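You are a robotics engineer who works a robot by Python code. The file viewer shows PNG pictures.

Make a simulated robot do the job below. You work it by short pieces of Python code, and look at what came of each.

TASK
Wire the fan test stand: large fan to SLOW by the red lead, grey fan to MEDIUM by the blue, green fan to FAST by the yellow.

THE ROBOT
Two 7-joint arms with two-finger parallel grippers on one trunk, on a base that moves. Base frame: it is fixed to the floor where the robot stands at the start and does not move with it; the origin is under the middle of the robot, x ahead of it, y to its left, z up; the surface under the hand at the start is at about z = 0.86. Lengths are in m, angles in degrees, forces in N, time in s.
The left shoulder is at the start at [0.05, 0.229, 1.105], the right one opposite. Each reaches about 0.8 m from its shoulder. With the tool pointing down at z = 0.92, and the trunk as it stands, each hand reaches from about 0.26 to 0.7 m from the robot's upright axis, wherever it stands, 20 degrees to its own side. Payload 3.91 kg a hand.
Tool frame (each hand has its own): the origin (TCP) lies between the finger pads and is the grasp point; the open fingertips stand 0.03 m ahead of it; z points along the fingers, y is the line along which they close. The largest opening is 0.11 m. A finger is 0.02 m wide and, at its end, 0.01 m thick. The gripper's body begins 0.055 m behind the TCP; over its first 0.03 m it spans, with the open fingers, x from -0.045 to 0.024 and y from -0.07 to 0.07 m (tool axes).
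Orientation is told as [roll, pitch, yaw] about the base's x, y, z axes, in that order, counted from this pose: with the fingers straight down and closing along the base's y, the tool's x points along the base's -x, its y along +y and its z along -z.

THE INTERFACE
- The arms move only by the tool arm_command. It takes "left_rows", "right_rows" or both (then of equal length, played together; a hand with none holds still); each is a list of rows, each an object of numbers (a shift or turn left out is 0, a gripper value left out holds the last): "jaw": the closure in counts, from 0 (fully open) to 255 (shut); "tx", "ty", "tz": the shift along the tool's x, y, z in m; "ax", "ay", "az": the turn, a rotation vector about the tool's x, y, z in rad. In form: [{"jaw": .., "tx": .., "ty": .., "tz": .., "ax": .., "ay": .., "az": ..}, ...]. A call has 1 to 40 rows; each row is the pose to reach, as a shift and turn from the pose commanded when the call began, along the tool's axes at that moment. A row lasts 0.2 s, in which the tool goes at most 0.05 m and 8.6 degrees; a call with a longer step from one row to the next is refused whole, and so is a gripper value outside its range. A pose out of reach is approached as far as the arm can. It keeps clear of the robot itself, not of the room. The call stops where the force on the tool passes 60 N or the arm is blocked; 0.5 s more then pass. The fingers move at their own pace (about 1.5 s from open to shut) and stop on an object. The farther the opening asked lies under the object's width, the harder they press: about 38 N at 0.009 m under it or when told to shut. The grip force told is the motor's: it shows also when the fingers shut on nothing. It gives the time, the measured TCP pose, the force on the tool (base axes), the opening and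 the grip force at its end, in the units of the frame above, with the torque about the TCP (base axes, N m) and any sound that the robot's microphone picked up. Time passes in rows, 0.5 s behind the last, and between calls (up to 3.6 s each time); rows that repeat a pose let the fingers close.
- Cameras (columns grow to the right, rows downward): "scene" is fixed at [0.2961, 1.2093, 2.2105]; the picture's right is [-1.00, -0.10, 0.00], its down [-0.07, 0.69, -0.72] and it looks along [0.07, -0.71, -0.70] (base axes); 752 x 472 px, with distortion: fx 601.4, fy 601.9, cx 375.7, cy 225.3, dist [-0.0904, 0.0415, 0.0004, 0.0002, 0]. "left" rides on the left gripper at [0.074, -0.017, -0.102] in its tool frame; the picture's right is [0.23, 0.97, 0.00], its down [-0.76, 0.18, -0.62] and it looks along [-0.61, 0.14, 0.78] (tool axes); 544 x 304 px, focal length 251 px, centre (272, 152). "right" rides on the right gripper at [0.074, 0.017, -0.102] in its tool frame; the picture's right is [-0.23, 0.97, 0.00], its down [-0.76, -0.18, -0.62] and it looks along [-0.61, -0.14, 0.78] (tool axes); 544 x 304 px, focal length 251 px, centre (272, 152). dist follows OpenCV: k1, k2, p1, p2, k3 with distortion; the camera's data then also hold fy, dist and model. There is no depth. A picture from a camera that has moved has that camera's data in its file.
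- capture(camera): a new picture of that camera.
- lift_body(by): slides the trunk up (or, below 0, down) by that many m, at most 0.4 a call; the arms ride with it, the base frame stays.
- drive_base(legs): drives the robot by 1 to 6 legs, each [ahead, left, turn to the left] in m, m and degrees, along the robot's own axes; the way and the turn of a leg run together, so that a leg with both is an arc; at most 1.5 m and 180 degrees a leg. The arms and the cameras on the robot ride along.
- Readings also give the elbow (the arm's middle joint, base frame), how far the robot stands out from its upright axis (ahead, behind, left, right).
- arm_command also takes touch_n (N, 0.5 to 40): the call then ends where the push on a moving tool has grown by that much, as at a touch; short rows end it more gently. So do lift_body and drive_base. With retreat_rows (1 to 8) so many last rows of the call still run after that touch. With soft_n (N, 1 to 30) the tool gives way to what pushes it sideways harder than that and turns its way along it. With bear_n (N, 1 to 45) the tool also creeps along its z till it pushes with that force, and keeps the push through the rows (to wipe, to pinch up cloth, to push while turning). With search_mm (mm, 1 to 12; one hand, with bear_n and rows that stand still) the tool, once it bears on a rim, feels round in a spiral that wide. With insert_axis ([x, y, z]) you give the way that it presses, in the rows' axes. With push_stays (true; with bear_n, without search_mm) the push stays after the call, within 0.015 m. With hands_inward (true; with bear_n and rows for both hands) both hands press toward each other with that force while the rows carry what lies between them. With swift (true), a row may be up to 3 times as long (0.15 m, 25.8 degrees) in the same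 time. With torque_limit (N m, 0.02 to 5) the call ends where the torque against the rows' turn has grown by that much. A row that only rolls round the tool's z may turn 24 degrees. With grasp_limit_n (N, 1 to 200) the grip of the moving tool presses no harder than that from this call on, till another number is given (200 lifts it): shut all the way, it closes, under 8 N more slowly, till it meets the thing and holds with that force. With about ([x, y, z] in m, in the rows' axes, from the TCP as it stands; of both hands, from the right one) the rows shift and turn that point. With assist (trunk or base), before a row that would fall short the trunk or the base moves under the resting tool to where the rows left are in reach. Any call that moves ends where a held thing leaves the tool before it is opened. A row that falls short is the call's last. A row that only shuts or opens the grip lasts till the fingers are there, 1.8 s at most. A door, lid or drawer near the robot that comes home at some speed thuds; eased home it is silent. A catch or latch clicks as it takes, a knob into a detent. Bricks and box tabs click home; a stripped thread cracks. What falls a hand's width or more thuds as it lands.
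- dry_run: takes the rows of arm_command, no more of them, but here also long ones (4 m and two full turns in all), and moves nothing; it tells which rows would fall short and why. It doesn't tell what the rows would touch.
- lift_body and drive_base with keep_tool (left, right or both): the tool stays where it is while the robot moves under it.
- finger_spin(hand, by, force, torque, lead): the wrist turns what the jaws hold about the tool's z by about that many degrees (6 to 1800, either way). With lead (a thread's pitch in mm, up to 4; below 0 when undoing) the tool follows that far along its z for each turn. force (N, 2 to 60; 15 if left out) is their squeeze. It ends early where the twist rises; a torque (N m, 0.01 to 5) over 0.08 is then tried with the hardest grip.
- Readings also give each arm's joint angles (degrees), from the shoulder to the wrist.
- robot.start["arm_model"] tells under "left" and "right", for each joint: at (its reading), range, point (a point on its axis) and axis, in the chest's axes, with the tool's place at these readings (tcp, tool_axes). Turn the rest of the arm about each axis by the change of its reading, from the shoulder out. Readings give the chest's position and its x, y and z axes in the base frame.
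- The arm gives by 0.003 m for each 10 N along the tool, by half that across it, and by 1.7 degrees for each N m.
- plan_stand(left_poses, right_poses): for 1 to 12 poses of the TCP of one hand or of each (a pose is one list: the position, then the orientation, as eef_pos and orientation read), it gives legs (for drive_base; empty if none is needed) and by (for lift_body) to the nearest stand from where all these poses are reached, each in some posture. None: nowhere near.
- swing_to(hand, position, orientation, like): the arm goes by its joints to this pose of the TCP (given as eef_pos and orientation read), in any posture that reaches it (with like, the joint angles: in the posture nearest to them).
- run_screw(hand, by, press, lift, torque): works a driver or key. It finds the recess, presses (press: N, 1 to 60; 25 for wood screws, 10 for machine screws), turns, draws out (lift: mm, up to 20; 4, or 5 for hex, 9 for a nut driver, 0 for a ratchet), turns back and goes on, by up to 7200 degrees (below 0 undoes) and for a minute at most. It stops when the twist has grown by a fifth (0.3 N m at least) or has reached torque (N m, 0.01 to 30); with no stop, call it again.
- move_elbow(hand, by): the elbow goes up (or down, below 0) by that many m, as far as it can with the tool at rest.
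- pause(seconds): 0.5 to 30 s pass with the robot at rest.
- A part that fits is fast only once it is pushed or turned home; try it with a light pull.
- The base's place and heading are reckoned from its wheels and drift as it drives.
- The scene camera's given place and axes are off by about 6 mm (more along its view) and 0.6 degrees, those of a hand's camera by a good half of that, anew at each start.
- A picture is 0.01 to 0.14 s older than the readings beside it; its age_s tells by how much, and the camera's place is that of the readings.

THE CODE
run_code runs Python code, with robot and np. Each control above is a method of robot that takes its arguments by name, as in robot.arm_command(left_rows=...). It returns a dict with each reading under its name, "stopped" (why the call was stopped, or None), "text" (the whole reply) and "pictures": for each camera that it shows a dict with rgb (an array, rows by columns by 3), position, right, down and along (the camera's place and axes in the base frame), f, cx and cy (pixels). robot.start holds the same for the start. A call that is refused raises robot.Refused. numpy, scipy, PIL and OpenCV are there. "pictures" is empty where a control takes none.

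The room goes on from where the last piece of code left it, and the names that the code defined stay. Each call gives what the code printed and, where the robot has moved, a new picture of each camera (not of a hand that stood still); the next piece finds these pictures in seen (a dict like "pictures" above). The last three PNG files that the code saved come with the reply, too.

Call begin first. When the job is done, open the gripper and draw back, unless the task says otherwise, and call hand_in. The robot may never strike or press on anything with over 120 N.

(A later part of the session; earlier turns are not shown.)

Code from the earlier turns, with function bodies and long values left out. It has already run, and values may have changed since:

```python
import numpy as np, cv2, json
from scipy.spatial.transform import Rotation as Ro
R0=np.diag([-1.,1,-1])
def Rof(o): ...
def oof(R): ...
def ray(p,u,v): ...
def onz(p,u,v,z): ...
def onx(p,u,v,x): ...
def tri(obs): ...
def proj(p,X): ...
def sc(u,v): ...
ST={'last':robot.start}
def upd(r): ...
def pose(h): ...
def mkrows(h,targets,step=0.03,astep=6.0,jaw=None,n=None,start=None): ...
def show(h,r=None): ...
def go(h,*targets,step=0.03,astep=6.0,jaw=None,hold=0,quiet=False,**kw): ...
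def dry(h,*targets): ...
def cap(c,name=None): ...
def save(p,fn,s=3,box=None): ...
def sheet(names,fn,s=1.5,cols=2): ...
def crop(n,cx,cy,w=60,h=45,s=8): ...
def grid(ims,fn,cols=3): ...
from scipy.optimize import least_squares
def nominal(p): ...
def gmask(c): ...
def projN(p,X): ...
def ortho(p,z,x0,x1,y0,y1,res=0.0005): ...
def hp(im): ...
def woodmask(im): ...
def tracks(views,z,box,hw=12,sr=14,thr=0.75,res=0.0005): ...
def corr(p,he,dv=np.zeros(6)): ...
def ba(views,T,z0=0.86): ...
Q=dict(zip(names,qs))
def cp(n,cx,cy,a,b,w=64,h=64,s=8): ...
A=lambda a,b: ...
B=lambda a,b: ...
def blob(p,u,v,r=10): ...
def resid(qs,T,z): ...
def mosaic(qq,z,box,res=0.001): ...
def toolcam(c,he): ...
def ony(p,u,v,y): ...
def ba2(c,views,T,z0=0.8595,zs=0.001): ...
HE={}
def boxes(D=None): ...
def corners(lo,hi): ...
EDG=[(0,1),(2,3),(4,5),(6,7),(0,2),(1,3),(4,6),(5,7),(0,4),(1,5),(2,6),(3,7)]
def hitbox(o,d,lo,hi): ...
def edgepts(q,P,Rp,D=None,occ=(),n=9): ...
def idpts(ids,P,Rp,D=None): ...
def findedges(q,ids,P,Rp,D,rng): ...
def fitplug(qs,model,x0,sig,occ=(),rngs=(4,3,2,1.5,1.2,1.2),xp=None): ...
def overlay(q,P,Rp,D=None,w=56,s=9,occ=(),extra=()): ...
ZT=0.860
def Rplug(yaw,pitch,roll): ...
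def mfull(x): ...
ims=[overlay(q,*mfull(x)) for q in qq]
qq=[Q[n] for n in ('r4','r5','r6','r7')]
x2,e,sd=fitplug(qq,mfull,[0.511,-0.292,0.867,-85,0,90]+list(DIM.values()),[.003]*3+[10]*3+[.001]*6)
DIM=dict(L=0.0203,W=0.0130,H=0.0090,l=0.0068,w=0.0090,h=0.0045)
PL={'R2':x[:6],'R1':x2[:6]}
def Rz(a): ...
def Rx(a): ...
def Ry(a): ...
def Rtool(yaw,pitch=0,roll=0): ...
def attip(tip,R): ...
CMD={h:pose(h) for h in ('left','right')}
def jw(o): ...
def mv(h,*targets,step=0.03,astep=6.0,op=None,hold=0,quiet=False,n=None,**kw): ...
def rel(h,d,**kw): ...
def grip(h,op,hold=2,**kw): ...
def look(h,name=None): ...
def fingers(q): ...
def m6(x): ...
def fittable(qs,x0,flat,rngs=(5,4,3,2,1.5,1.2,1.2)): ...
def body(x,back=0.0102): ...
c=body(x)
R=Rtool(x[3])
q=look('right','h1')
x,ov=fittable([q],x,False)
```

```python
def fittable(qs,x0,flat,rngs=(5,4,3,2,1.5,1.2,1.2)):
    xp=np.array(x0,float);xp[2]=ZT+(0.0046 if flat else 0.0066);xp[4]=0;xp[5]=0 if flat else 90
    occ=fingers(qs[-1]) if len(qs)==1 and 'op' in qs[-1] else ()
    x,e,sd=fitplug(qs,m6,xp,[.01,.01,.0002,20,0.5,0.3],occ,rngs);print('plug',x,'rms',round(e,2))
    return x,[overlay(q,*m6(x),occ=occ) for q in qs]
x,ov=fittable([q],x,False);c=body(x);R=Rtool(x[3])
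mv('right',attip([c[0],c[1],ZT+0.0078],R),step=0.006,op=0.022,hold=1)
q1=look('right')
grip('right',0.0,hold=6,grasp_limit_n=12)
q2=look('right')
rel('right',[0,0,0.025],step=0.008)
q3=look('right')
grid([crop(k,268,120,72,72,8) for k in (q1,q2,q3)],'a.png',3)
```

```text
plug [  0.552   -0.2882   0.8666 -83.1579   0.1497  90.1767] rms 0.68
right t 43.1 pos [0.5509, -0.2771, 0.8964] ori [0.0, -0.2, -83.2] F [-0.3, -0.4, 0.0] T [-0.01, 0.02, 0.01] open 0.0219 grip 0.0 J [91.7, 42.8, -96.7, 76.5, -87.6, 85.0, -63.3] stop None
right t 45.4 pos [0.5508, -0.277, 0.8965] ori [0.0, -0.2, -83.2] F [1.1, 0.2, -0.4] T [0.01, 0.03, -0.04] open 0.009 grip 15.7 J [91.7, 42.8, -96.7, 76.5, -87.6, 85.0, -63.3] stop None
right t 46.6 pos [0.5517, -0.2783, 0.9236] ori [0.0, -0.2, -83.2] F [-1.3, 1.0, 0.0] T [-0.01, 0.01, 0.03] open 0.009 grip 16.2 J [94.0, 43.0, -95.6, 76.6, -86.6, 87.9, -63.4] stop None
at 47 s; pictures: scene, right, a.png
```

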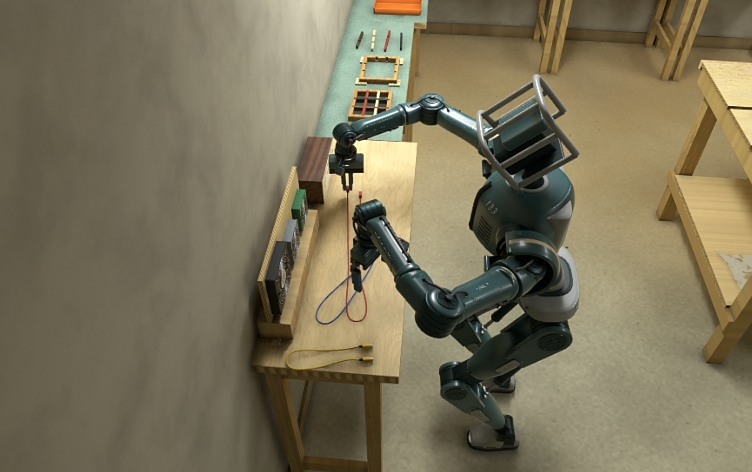

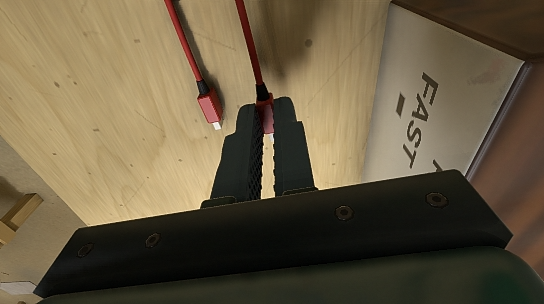

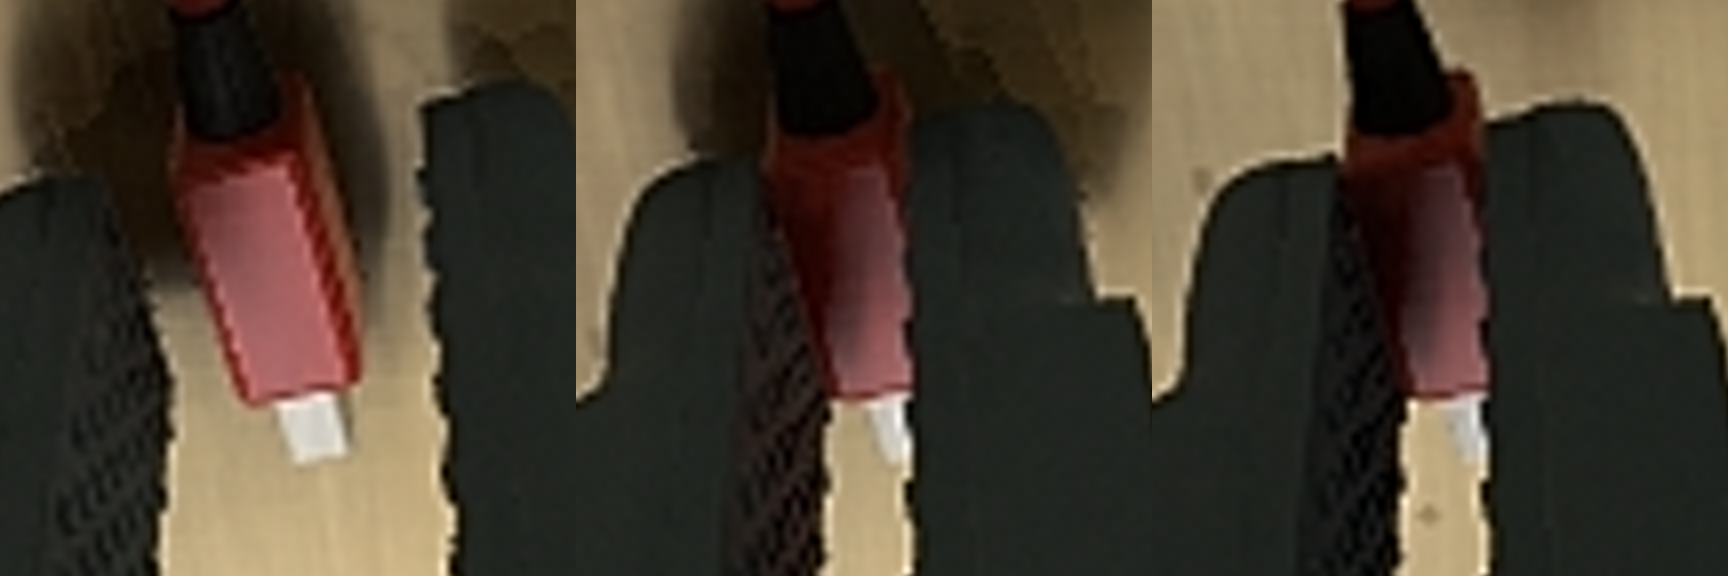

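```python
R=Rtool(-80,0,50)
mv('right',attip([0.55,-0.385,ZT+0.04],Rtool(-80)),step=0.015)
mv('right',attip([0.55,-0.385,ZT+0.04],Rtool(-80,0,25)),attip([0.55,-0.385,ZT+0.035],R),step=0.015)
mv('right',attip([0.55,-0.385,ZT+0.018],R),step=0.008)
r=mv('right',attip([0.55,-0.385,ZT+0.006],R),step=0.0007,touch_n=2.5)
p,Rm=pose('right');print('tip',p+0.03*Rm[:,2])
q=look('right');save(q,'a.png')
```

```text
right t 48.6 pos [0.5485, -0.3838, 0.9295] ori [0.0, 0.1, -79.8] F [0.3, 0.3, -0.2] T [-0.01, -0.01, -0.01] open 0.009 grip 15.4 J [94.0, 51.4, -94.5, 69.6, -86.9, 89.5, -82.1] stop None
right t 50.9 pos [0.5265, -0.389, 0.915] ori [50.1, 0.2, -79.9] F [0.1, -0.5, -0.7] T [-0.01, 0.01, 0.03] open 0.009 grip 15.8 J [80.8, 81.6, -93.6, 108.5, -120.7, 32.2, -56.7] stop None
right t 52.0 pos [0.5266, -0.3878, 0.8978] ori [49.9, 0.1, -79.9] F [-0.4, -0.4, 0.4] T [-0.01, 0.0, 0.0] open 0.009 grip 15.5 J [78.6, 80.7, -94.2, 107.6, -124.0, 30.2, -54.1] stop None
right t 55.7 pos [0.5279, -0.3881, 0.8906] ori [50.0, 0.0, -80.1] F [-0.5, 0.4, -0.1] T [-0.01, 0.0, 0.0] open 0.0089 grip 16.1 J [77.6, 80.3, -94.3, 107.0, -125.3, 29.2, -53.1] stop stopped in row 16 (right hand): the force on the tool changed by as much as was asked; the commanded pose now lies on the row's line, as far along as the tool got
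tip [ 0.5505 -0.3841  0.8713]
at 56 s; pictures: scene, right, a.png
```

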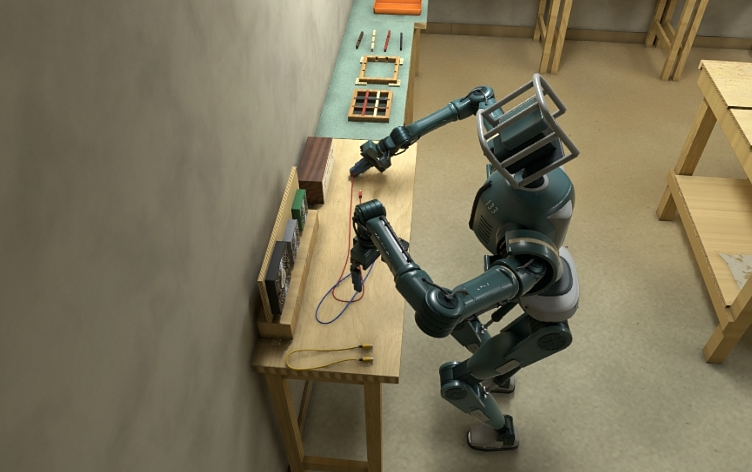

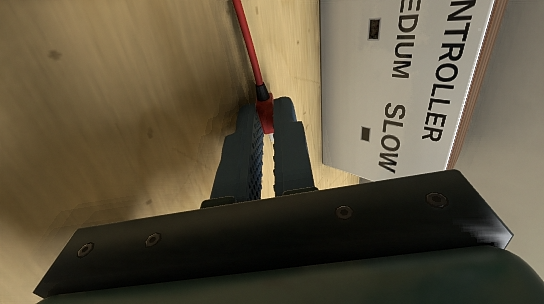

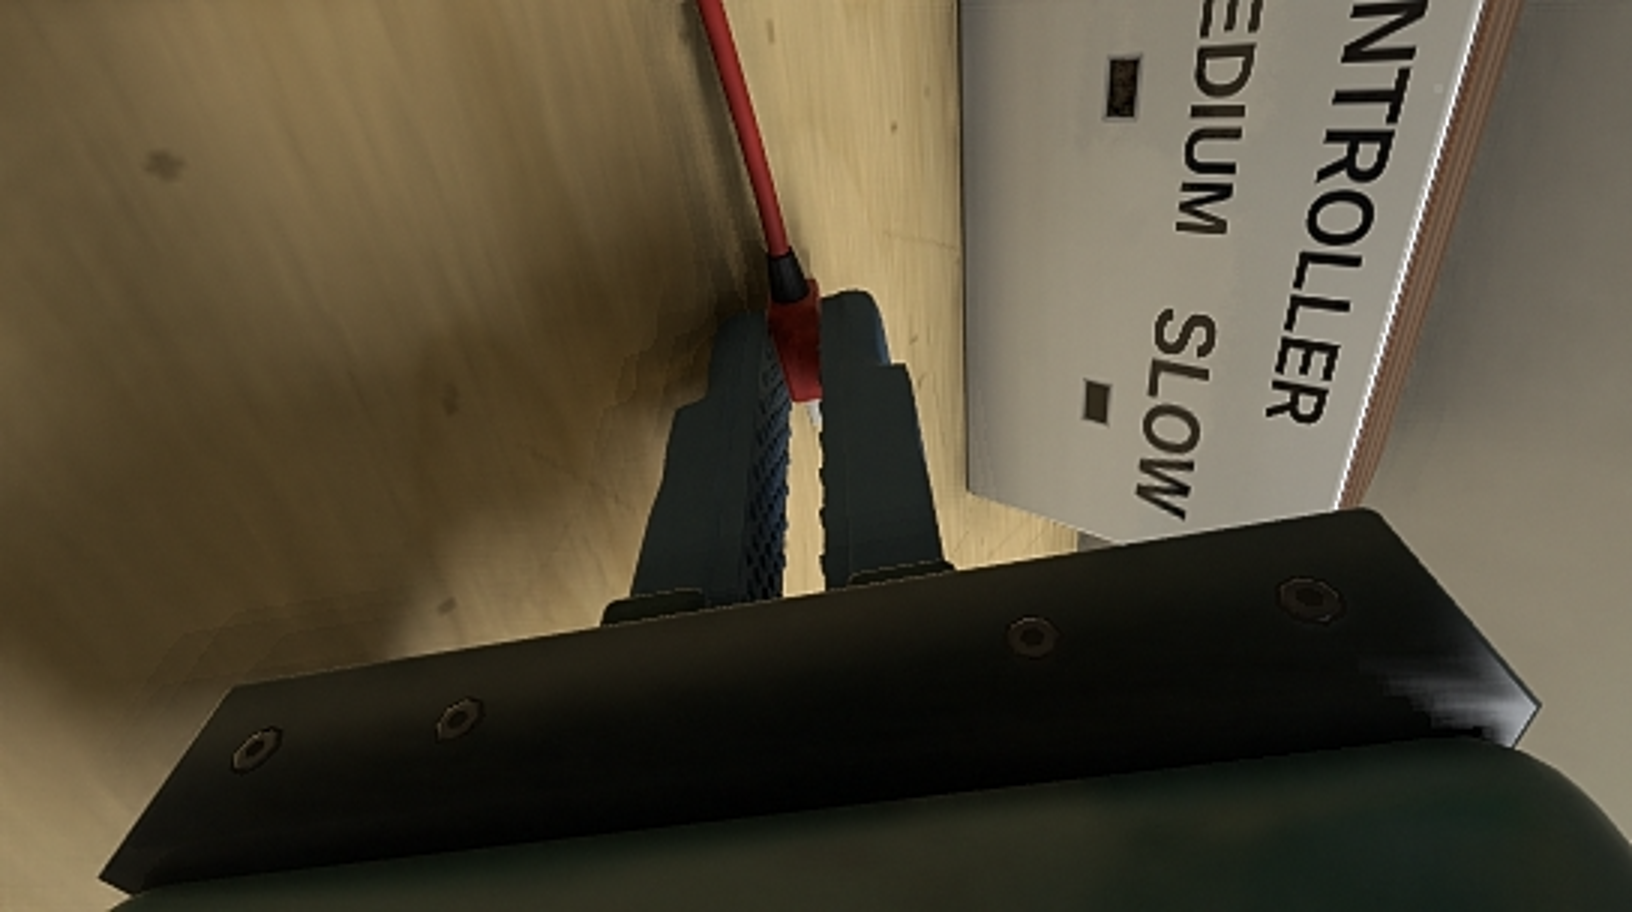

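```python
rel('right',[0,0,0.001],step=0.001,op=0.013,hold=2)
q1=look('right')
back=-Rz(-80)[:,1]
rel('right',back*0.02+[0,0,0.0005],step=0.003)
q2=look('right')
grid([crop(k,275,105,100,100,8) for k in (q1,q2)],'a.png',2)
```

```text
right t 56.6 pos [0.5278, -0.3897, 0.8918] ori [50.2, 0.0, -79.9] F [1.3, -0.6, 3.1] T [0.05, -0.09, 0.0] open 0.013 grip 0.1 J [77.6, 80.3, -94.3, 107.1, -125.6, 29.1, -53.0] stop None
right t 58.3 pos [0.5085, -0.392, 0.8915] ori [50.2, 0.1, -80.0] F [3.3, -0.3, 2.7] T [-0.05, -0.14, 0.02] open 0.0123 grip 0.2 J [76.8, 83.6, -94.1, 110.5, -126.9, 28.7, -52.0] stop None
at 58 s; pictures: scene, right, a.png
```

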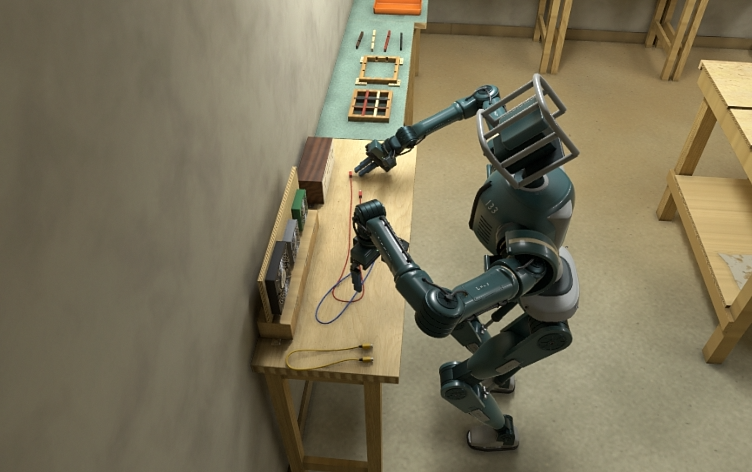

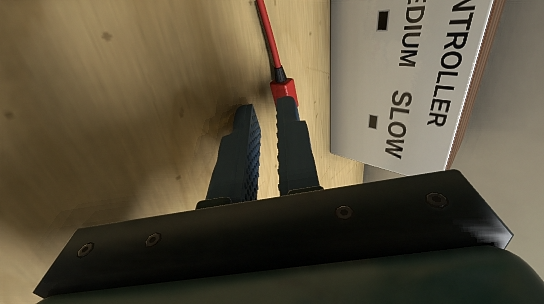

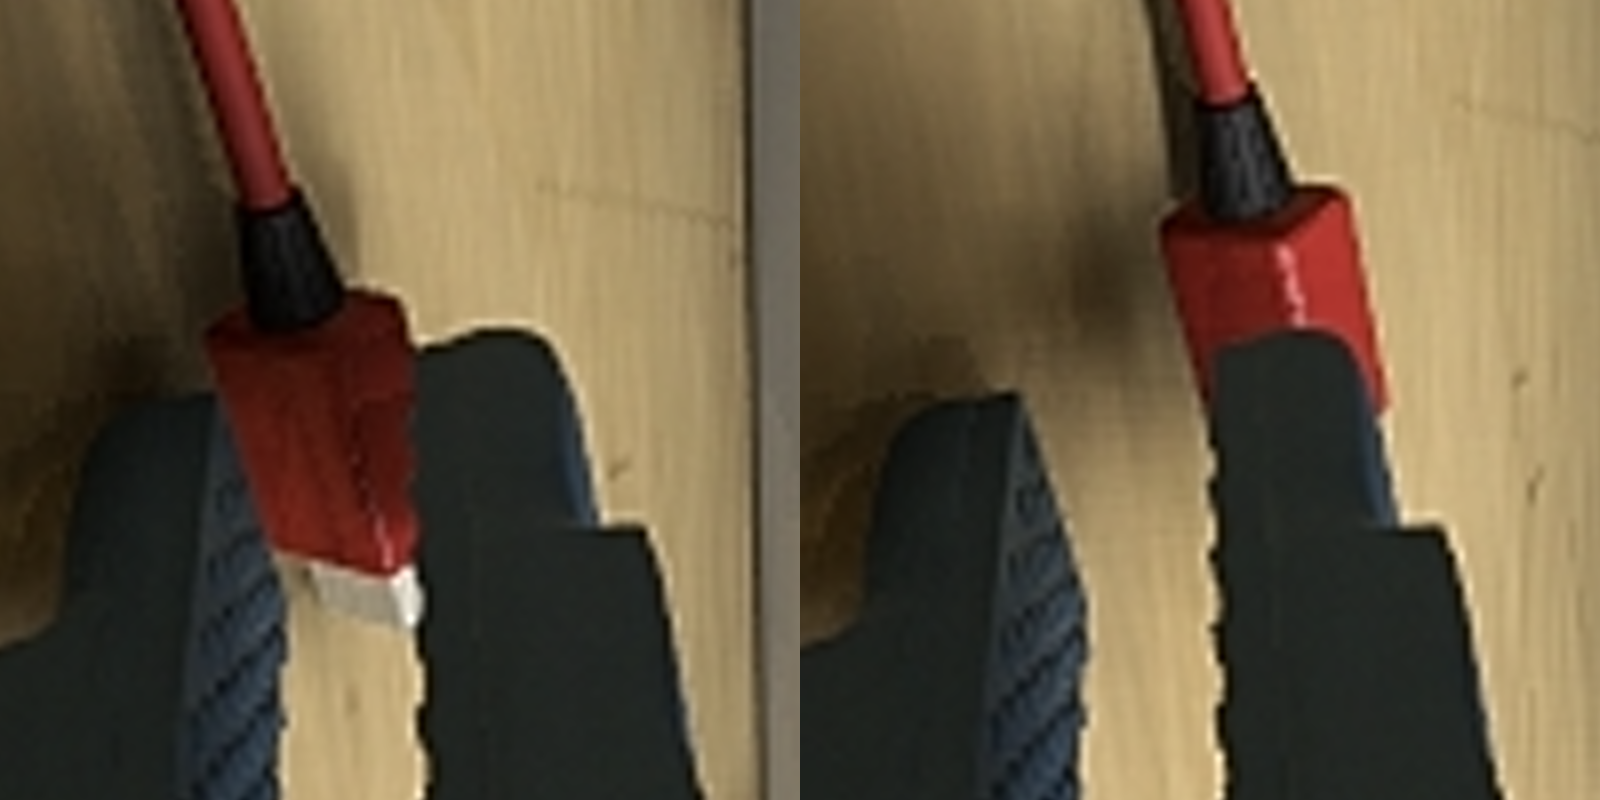

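```python
rel('right',[0,0,0.03],step=0.01)
mv('right',attip([0.555,-0.385,ZT+0.04],Rtool(-80,0,25)),attip([0.555,-0.385,ZT+0.03],Rtool(-80)),step=0.015,op=0.04,hold=1)
q=look('right')
def findplug(q,col,near,flat,rad=0.03):
    # coarse: colour blob of the body on the bench plane, and the direction from the black neck to the body
    z=ZT+(0.007 if flat else 0.009);res=0.0004
    bx=(near[0]-rad,near[0]+rad,near[1]-rad,near[1]+rad)
    p=dict(q);im,m,uv=ortho(p,z,*bx,res=res);return im
x=np.array([0.557,-0.395,0,-80,0,90.])
x,ov=fittable([q],x,False,rngs=(7,5,4,3,2,1.5,1.2));grid(ov,'a.png',1)
```

```text
right t 59.6 pos [0.5092, -0.394, 0.9223] ori [50.0, 0.2, -80.0] F [0.3, 0.3, 0.4] T [-0.02, 0.0, 0.01] open 0.0133 grip 0.0 J [79.5, 85.2, -91.6, 111.9, -119.9, 33.0, -57.7] stop None
right t 62.2 pos [0.5538, -0.3844, 0.9197] ori [0.0, -0.1, -79.9] F [0.7, 0.0, -1.2] T [0.02, 0.01, -0.02] open 0.04 grip 0.0 J [90.7, 50.6, -92.0, 68.1, -89.2, 88.9, -82.6] stop None
plug [  0.5585  -0.3943   0.8666 -80.148    0.0498  90.2282] rms 0.68
at 62 s; pictures: scene, right, a.png
```

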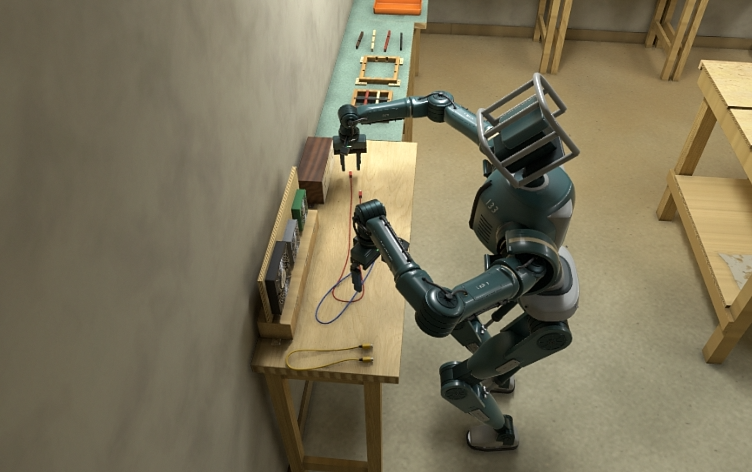

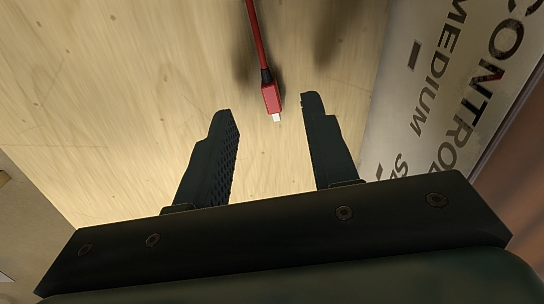

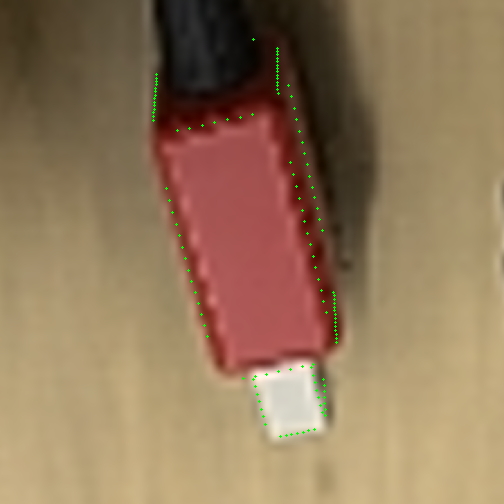

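```python
def tipover(h,x,side,op=0.04,h0=0.0098):
    # side=+1: the +y finger pushes toward -y of the tool
    R=Rtool(x[3]);c=body(x,0.009);d=-side*R[:,1];rad=np.hypot(0.009,h0);a0=np.arctan2(h0,-0.009)
    def T(s,z): 
        p=c+d*(s+op/2);p[2]=ZT+z;return attip(p,R)
    mv(h,T(-0.009,0.022),op=op,step=0.008,quiet=True)
    mv(h,T(-0.009,h0),step=0.004,quiet=True);q1=look(h)
    path=[T(-0.0045,h0)]+[T(0.0045+rad*np.cos(a),rad*np.sin(a)) for a in np.linspace(a0,np.radians(95),8)[1:]]+[T(0.009,rad)]
    mv(h,*path,step=0.0015);q2=look(h)
    return q1,q2
q1,q2=tipover('right',x,+1)
grid([crop(k,280,105,100,100,8) for k in (q1,q2)],'a.png',2)
```

```text
right t 67.2 pos [0.5289, -0.392, 0.902] ori [0.0, -0.1, -79.9] F [0.1, -0.2, 0.1] T [0.04, 0.0, -0.05] open 0.0401 grip 0.1 J [88.9, 55.8, -92.1, 75.9, -90.0, 86.9, -80.1] stop None
at 67 s; pictures: scene, right, a.png
```

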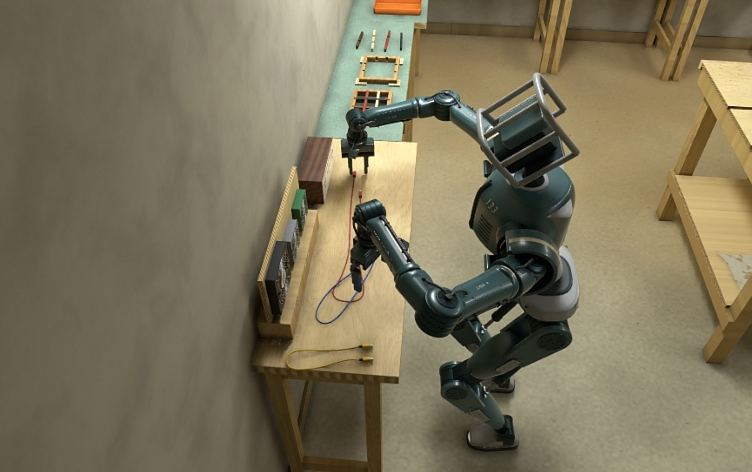

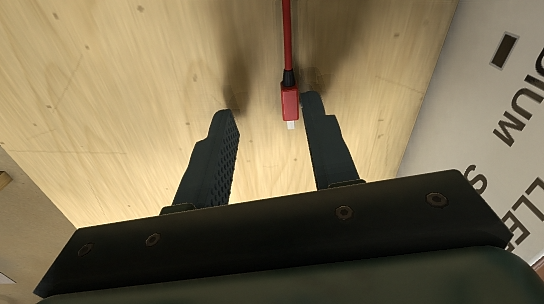

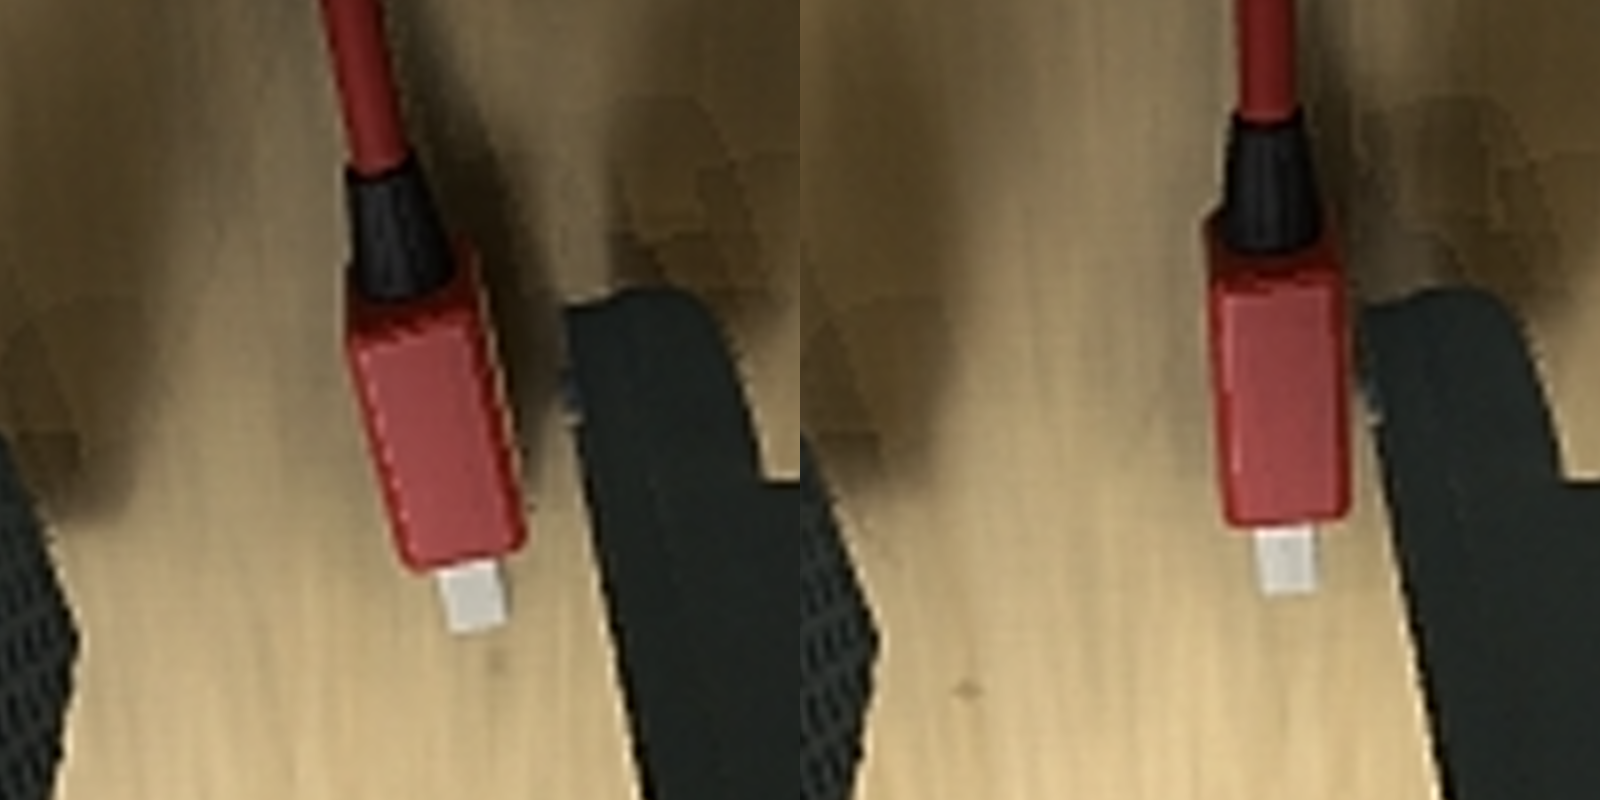

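```python
mv('right',attip([0.54,-0.405,ZT+0.028],Rtool(-90)),step=0.008,op=0.03,hold=1)
q=look('right')
def coarse(q,col,near,flat,rad=0.035):
    """best (x,y,yaw) of a body+tip+neck template on the rectified picture"""
    res=0.0005;z=ZT+(0.0075 if flat else 0.0105)
    bx=(near[0]-rad-0.03,near[0]+rad+0.03,near[1]-rad-0.03,near[1]+rad+0.03)
    im,_,uv=ortho(q,z,*bx,res=res);h=cv2.cvtColor(im,cv2.COLOR_RGB2HSV).astype(int);H,S_,V=h[...,0],h[...,1],h[...,2]
    cm={'red':((H<9)|(H>168))&(S_>90),'blue':(H>95)&(H<130)&(S_>90)&(V>50),'yellow':(H>19)&(H<32)&(S_>175)}[col].astype(np.float32)
    bl=(V<55).astype(np.float32);wt=((S_<55)&(V>95)).astype(np.float32)
    g=np.arange(-60,61)*res;DX,DY=np.meshgrid(-g,-g,indexing='ij');best=None;w=0.0065 if flat else 0.0048
    for yaw in range(-180,180,4):
        a=np.radians(yaw);u=DX*np.cos(a)+DY*np.sin(a);v=-DX*np.sin(a)+DY*np.cos(a)
        kb=((u<0)&(u>-0.020)&(abs(v)<w)).astype(np.float32);kn=((u<-0.022)&(u>-0.029)&(abs(v)<0.002)).astype(np.float32);kt=((u>0.001)&(u<0.006)&(abs(v)<w-0.002)).astype(np.float32)
        ko=((u<0.006)&(u>-0.020)&(abs(v)<w+0.006)&((abs(v)>w+0.003)|(u>0.001))).astype(np.float32)
        s=cv2.filter2D(cm,-1,2*kb/kb.sum()-ko/ko.sum())+0.5*cv2.filter2D(bl,-1,kn/kn.sum())+0.5*cv2.filter2D(wt,-1,kt/kt.sum())
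        s=s[60:-60,60:-60];i,j=np.unravel_index(s.argmax(),s.shape)
        if best is None or s[i,j]>best[0]: best=(s[i,j],bx[1]-(i+60)*res,bx[3]-(j+60)*res,yaw)
    print('coarse',np.round(best,4));return np.array([best[1],best[2],0,best[3],0,0.])
x=coarse(q,'red',[0.54,-0.395],False)
x,ov=fittable([q],x,False,rngs=(4,3,2,1.5,1.2));grid(ov,'a.png',1)
```

```text
right t 68.2 pos [0.5402, -0.4038, 0.918] ori [-0.1, 0.0, -90.0] F [1.0, 0.4, 0.1] T [0.01, 0.0, -0.03] open 0.031 grip 0.1 J [90.2, 54.4, -91.3, 70.5, -89.5, 89.0, -73.9] stop None
coarse [  2.9519   0.5415  -0.397  -92.    ]
plug [  0.5417  -0.3967   0.8666 -89.7269   0.3387  90.1452] rms 0.7
at 68 s; pictures: scene, right, a.png
```

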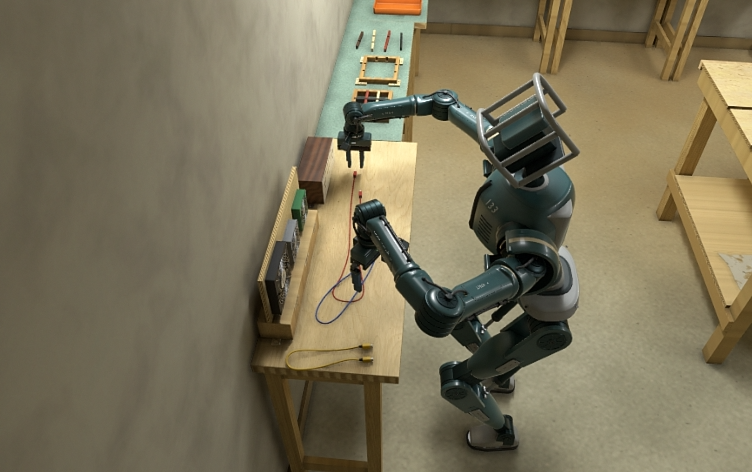

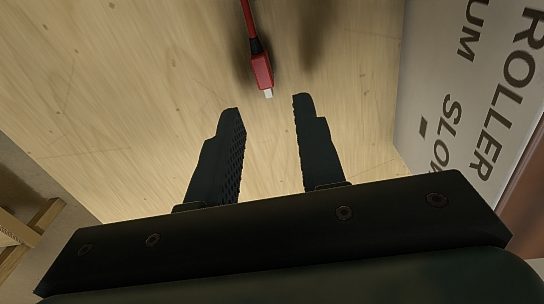

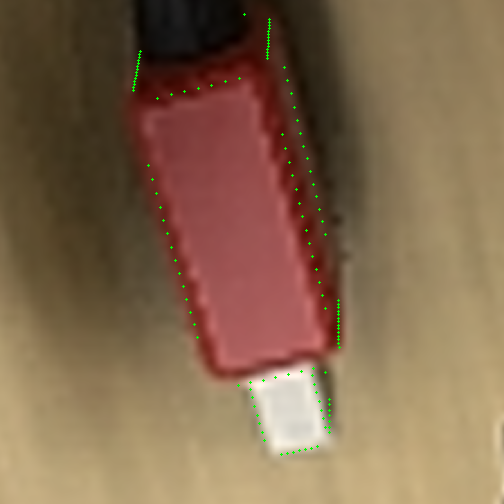

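```python
c=body(x,-0.0115);R=Rtool(x[3])
mv('right',attip([c[0],c[1],ZT+0.016],R),step=0.006,op=0.016,hold=1,quiet=True)
mv('right',attip([c[0],c[1],ZT+0.0055],R),step=0.004,hold=1)
q1=look('right')
grip('right',0.0,hold=5,grasp_limit_n=12)
q2=look('right')
rel('right',[0,0,0.025],step=0.008)
q3=look('right')
grid([crop(k,268,95,72,72,8) for k in (q1,q2,q3)],'a.png',3)
```

```text
right t 70.2 pos [0.5424, -0.4089, 0.8961] ori [-0.1, 0.0, -90.0] F [0.3, -1.0, 0.0] T [0.0, 0.0, -0.02] open 0.0161 grip 0.0 J [87.8, 54.1, -91.7, 69.3, -90.0, 86.4, -74.9] stop None
right t 72.2 pos [0.5425, -0.4089, 0.8959] ori [-0.1, 0.1, -89.7] F [0.3, 0.5, -1.3] T [0.04, -0.01, -0.01] open 0.0044 grip 12.7 J [87.8, 54.0, -91.7, 69.3, -90.0, 86.4, -75.2] stop None
right t 73.3 pos [0.5406, -0.4078, 0.9201] ori [0.0, 0.1, -89.7] F [1.2, 0.1, 0.0] T [0.0, 0.0, 0.02] open 0.0044 grip 13.0 J [90.2, 54.2, -90.8, 69.8, -89.7, 89.5, -74.9] stop None
at 73 s; pictures: scene, right, a.png
```

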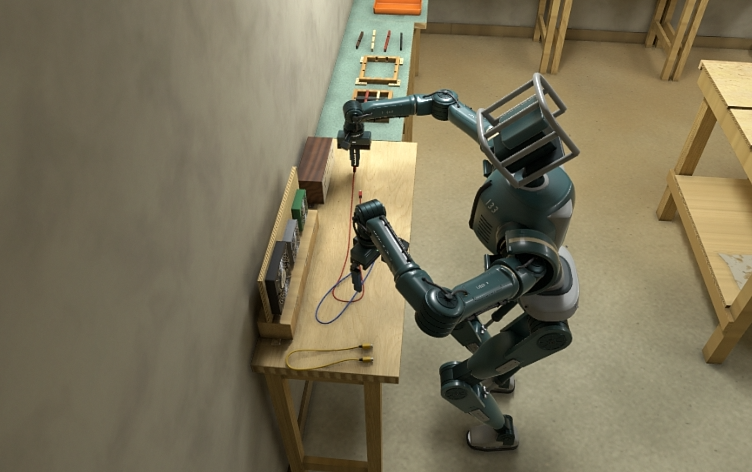

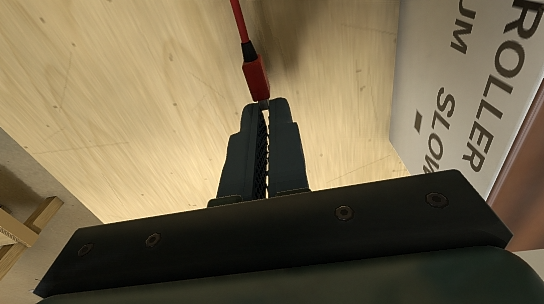

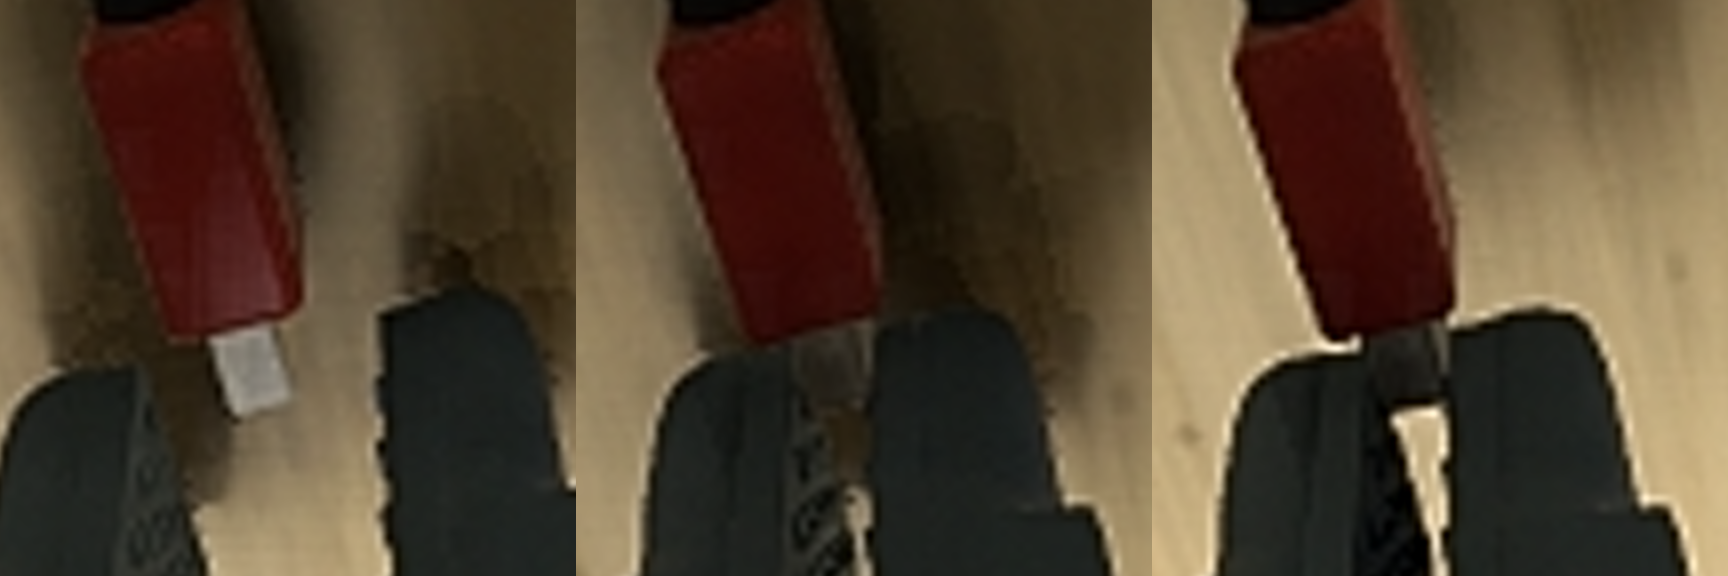

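```python
def Rlay(yaw,roll,up=7): return Rz(yaw)@Ry(-up)@Rx(roll)@R0
def lay(h,xy,yaw,roll):
    R=Rlay(yaw,roll)
    mv(h,attip([*xy,ZT+0.04],Rlay(yaw,roll/2,3)),attip([*xy,ZT+0.035],R),step=0.015,quiet=True)
    mv(h,attip([*xy,ZT+0.016],R),step=0.008)
    r=mv(h,attip([*xy,ZT+0.006],R),step=0.0007,touch_n=2.5)
    p,Rm=pose(h);print('tip',p+0.03*Rm[:,2]);q0=look(h)
    rel(h,[0,0,0.002],step=0.001,op=0.009,hold=2);q1=look(h)
    d=Rz(yaw)[:,0]*0.8-np.sign(roll)*Rz(yaw)[:,1]*0.6
    rel(h,d*0.014+[0,0,0.0005],step=0.002);q2=look(h)
    return q0,q1,q2
qs_=lay('right',(0.545,-0.42),-85,57)
grid([crop(k,270,85,72,72,8) for k in qs_],'a.png',3)
```

```text
right t 76.7 pos [0.5197, -0.4209, 0.8913] ori [57.0, -7.0, -85.0] F [1.7, 0.2, 0.4] T [0.04, 0.03, -0.02] open 0.0044 grip 13.0 J [69.7, 83.7, -90.6, 109.6, -154.0, 28.0, -31.9] stop None
right t 79.2 pos [0.5201, -0.4203, 0.8884] ori [57.0, -7.0, -85.0] F [0.4, 0.1, 1.4] T [0.03, 0.01, 0.0] open 0.0044 grip 13.1 J [69.0, 83.5, -90.6, 109.4, -155.2, 27.8, -30.8] stop stopped in row 10 (right hand): the force on the tool changed by as much as was asked; the commanded pose now lies on the row's line, as far along as the tool got
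tip [ 0.5453 -0.4201  0.8722]
right t 80.5 pos [0.5205, -0.4191, 0.8903] ori [57.0, -7.1, -84.9] F [0.2, -0.4, 1.9] T [0.02, -0.06, 0.05] open 0.0082 grip 0.1 J [69.1, 83.6, -90.5, 109.6, -155.1, 27.9, -30.9] stop None
right t 82.6 pos [0.5125, -0.4329, 0.8895] ori [56.9, -7.1, -85.0] F [0.3, -0.1, -0.7] T [0.01, -0.01, 0.02] open 0.0085 grip 0.0 J [68.8, 85.6, -90.6, 109.5, -153.9, 25.9, -32.4] stop None
at 83 s; pictures: scene, right, a.png
```

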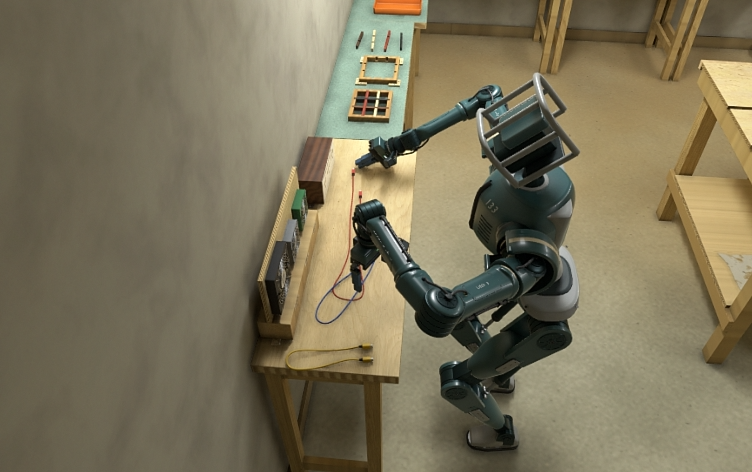

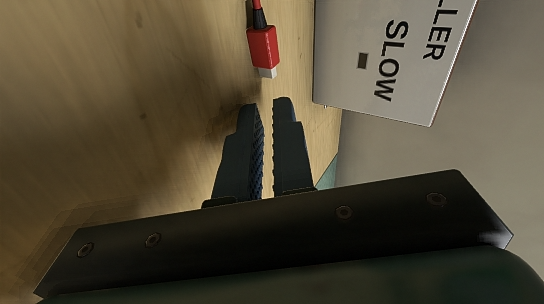

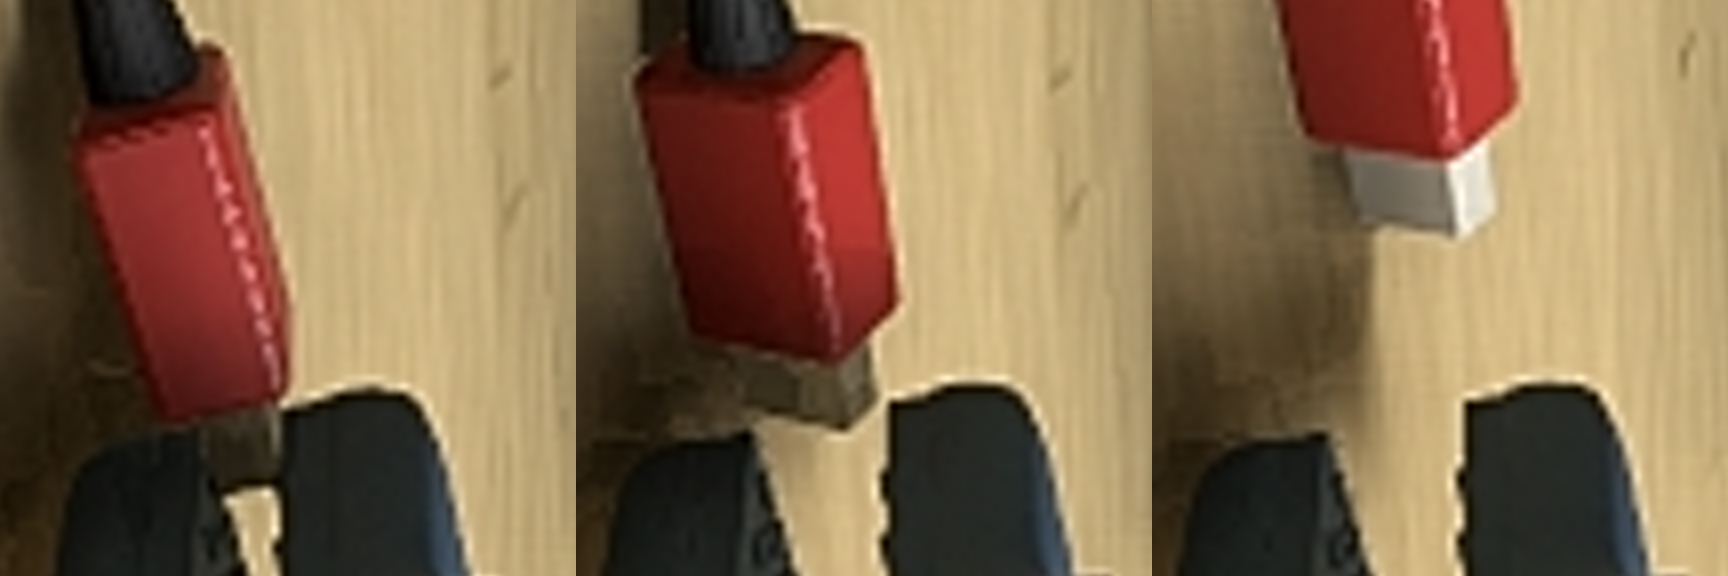

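```python
rel('right',[0,0,0.04],step=0.012,quiet=True)
mv('right',([0.47,-0.40,0.98],Rtool(-70,0,25)),([0.43,-0.36,1.02],Rtool(-40,-10)),op=0.03)
AM=robot.start['arm_model']
def fk(h,qd,chest=None):
    m=AM[h];R=np.eye(3);t=np.zeros(3);pts=[]
    for a,p,ax,v in zip(m['at'],m['point'],m['axis'],qd):
        p=np.array(p);pts.append(R@p+t);Ri=Ro.from_rotvec(np.array(ax)/np.linalg.norm(ax)*np.radians(v-a)).as_matrix()
        t=R@(p-Ri@p)+t;R=R@Ri
    ch=np.array(ST['last']['chest position']) if chest is None else np.array(chest)
    return R@np.array(m['tcp'])+t+ch,R@np.array(m['tool_axes']).T,np.array(pts)+ch
for h in ('left','right'):
    p,R,_=fk(h,ST['last'][h+'_joint angles']);print(p,oof(R),pose(h)[0],ST['last'][h+'_orientation'])
def ik(h,p,R,q0,chest=None):
    rg=np.array(AM[h]['range']);q0=np.clip(np.array(q0,float),rg[:,0]+1,rg[:,1]-1)
    def f(q):
        pp,RR,_=fk(h,q,chest);return np.r_[(pp-p)*1000,np.degrees(Ro.from_matrix(RR@R.T).as_rotvec())*3,(q-q0)*np.array([.02,.02,.03,.003,.003,.003,.003])]
    s=least_squares(f,q0,bounds=(rg[:,0],rg[:,1]));return s.x,np.linalg.norm(s.fun[:6])
def handposes(P,yaw,rollG,pitch=0):
    # giver holds the metal tip; receiver the body, a quarter turn on the other side
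    B=Rz(yaw)@Ry(pitch);RG=B@Rx(rollG)@R0;Bv=B@Rx(rollG-90*np.sign(rollG));RV=Bv@Ry(-15)@R0
    return attip(P+B[:,0]*0.0115,RG),attip(P+Bv@np.array([-0.0122,0,-0.007]),RV)
qL=[107.3,47.4,-108.5,109.1,71.3,-67.0,67.1];qR=[104.8,65.6,-105.2,103.5,-104.0,63.7,-138.0]
for G,V,s,qg,qv in (('left','right',-1,qL,qR),('right','left',1,qR,qL)):
  for yaw in (0,-25,25):
    for rg_ in (45,):
        g,v=handposes(np.array([0.50,0,0.96]),yaw,s*rg_)
        a,e=ik(G,*g,qg);b,e2=ik(V,*v,qv);print(G,yaw,a.round(),round(e,1),'|',b.round(),round(e2,1))
```

```text
right t 86.9 pos [0.4307, -0.361, 1.0197] ori [-0.3, -10.1, -39.7] F [-0.5, -0.1, 0.5] T [0.01, 0.0, -0.01] open 0.0307 grip 0.0 J [94.4, 70.1, -77.8, 110.0, -93.0, 103.1, -101.8] stop None
[0.4211 0.1989 1.0493] [ -0.2593   0.0139 -30.2802] [0.42   0.1986 1.0483] [-0.4, 0.1, -30.2]
[ 0.4301 -0.3605  1.0205] [ -0.1599 -10.0112 -39.6556] [ 0.4307 -0.361   1.0197] [-0.3, -10.1, -39.7]
left 0 [ 102.   32. -108.   88.  137.  -47.   36.] 0.0 | [ 100.   39. -105.  108.  -82.   33. -108.] 0.0
left -25 [  99.   21. -107.   66.  149.  -71.    6.] 0.0 | [ 101.   35. -104.  118. -124.   46.  -49.] 0.0
left 25 [ 105.   38. -108.  105.   99.  -33.   89.] 0.0 | [  99.   35. -104.   92.  -44.   48. -162.] 0.0
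right 0 [ 100.   33. -104.   88.  -47.   49. -142.] 0.0 | [ 104.   39. -109.  108.  100.  -30.   71.] 0.0
right -25 [ 101.   38. -104.  105.  -83.   36.  -90.] 0.0 | [ 102.   35. -108.   92.  139.  -47.   16.] 0.0
right 25 [  97.   22. -103.   66.  -35.   73. -172.] 0.0 | [ 104.   34. -108.  118.   56.  -43.  134.] 0.0
at 87 s; pictures: scene, right
```

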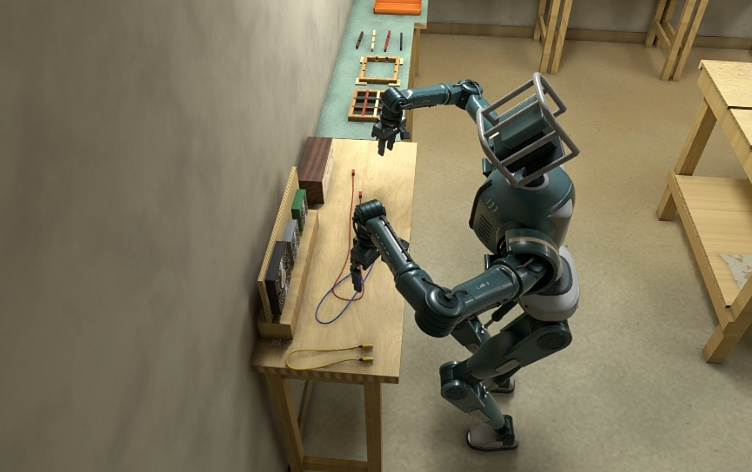

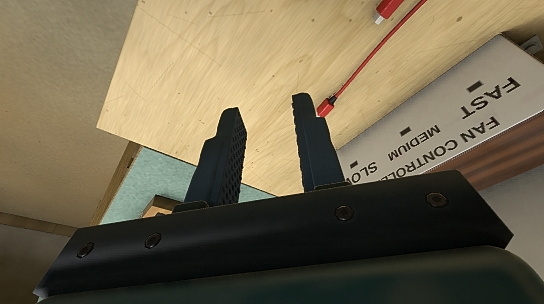

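```python
def hover(h,col,x,back=-0.0115,zh=0.03,op=0.03):
    c=body(x,back)
    mv(h,attip([c[0],c[1],ZT+0.06],Rtool(x[3])),attip([c[0],c[1],ZT+zh],Rtool(x[3])),step=0.02,op=op,hold=1)
    q=look(h);x0=coarse(q,col,x[:2],False,rad=0.018)
    x0[3]=x[3]+(x0[3]-x[3]+180)%360-180
    x,ov=fittable([q],x0,False,rngs=(4,3,2,1.5,1.2));grid(ov,'a.png',1);return x
x=hover('right','red',PL['R1'])
```

```text
right t 89.3 pos [0.5143, -0.3022, 0.9206] ori [-0.1, 0.0, -81.3] F [0.0, -0.6, 0.1] T [0.05, 0.0, -0.03] open 0.0307 grip 0.2 J [84.1, 51.5, -82.4, 87.2, -93.7, 92.9, -63.3] stop None
coarse [  2.9215   0.512   -0.2919 -84.    ]
plug [  0.5122  -0.2916   0.8667 -85.6248  -0.0662  89.9115] rms 0.58
at 89 s; pictures: scene, right, a.png
```

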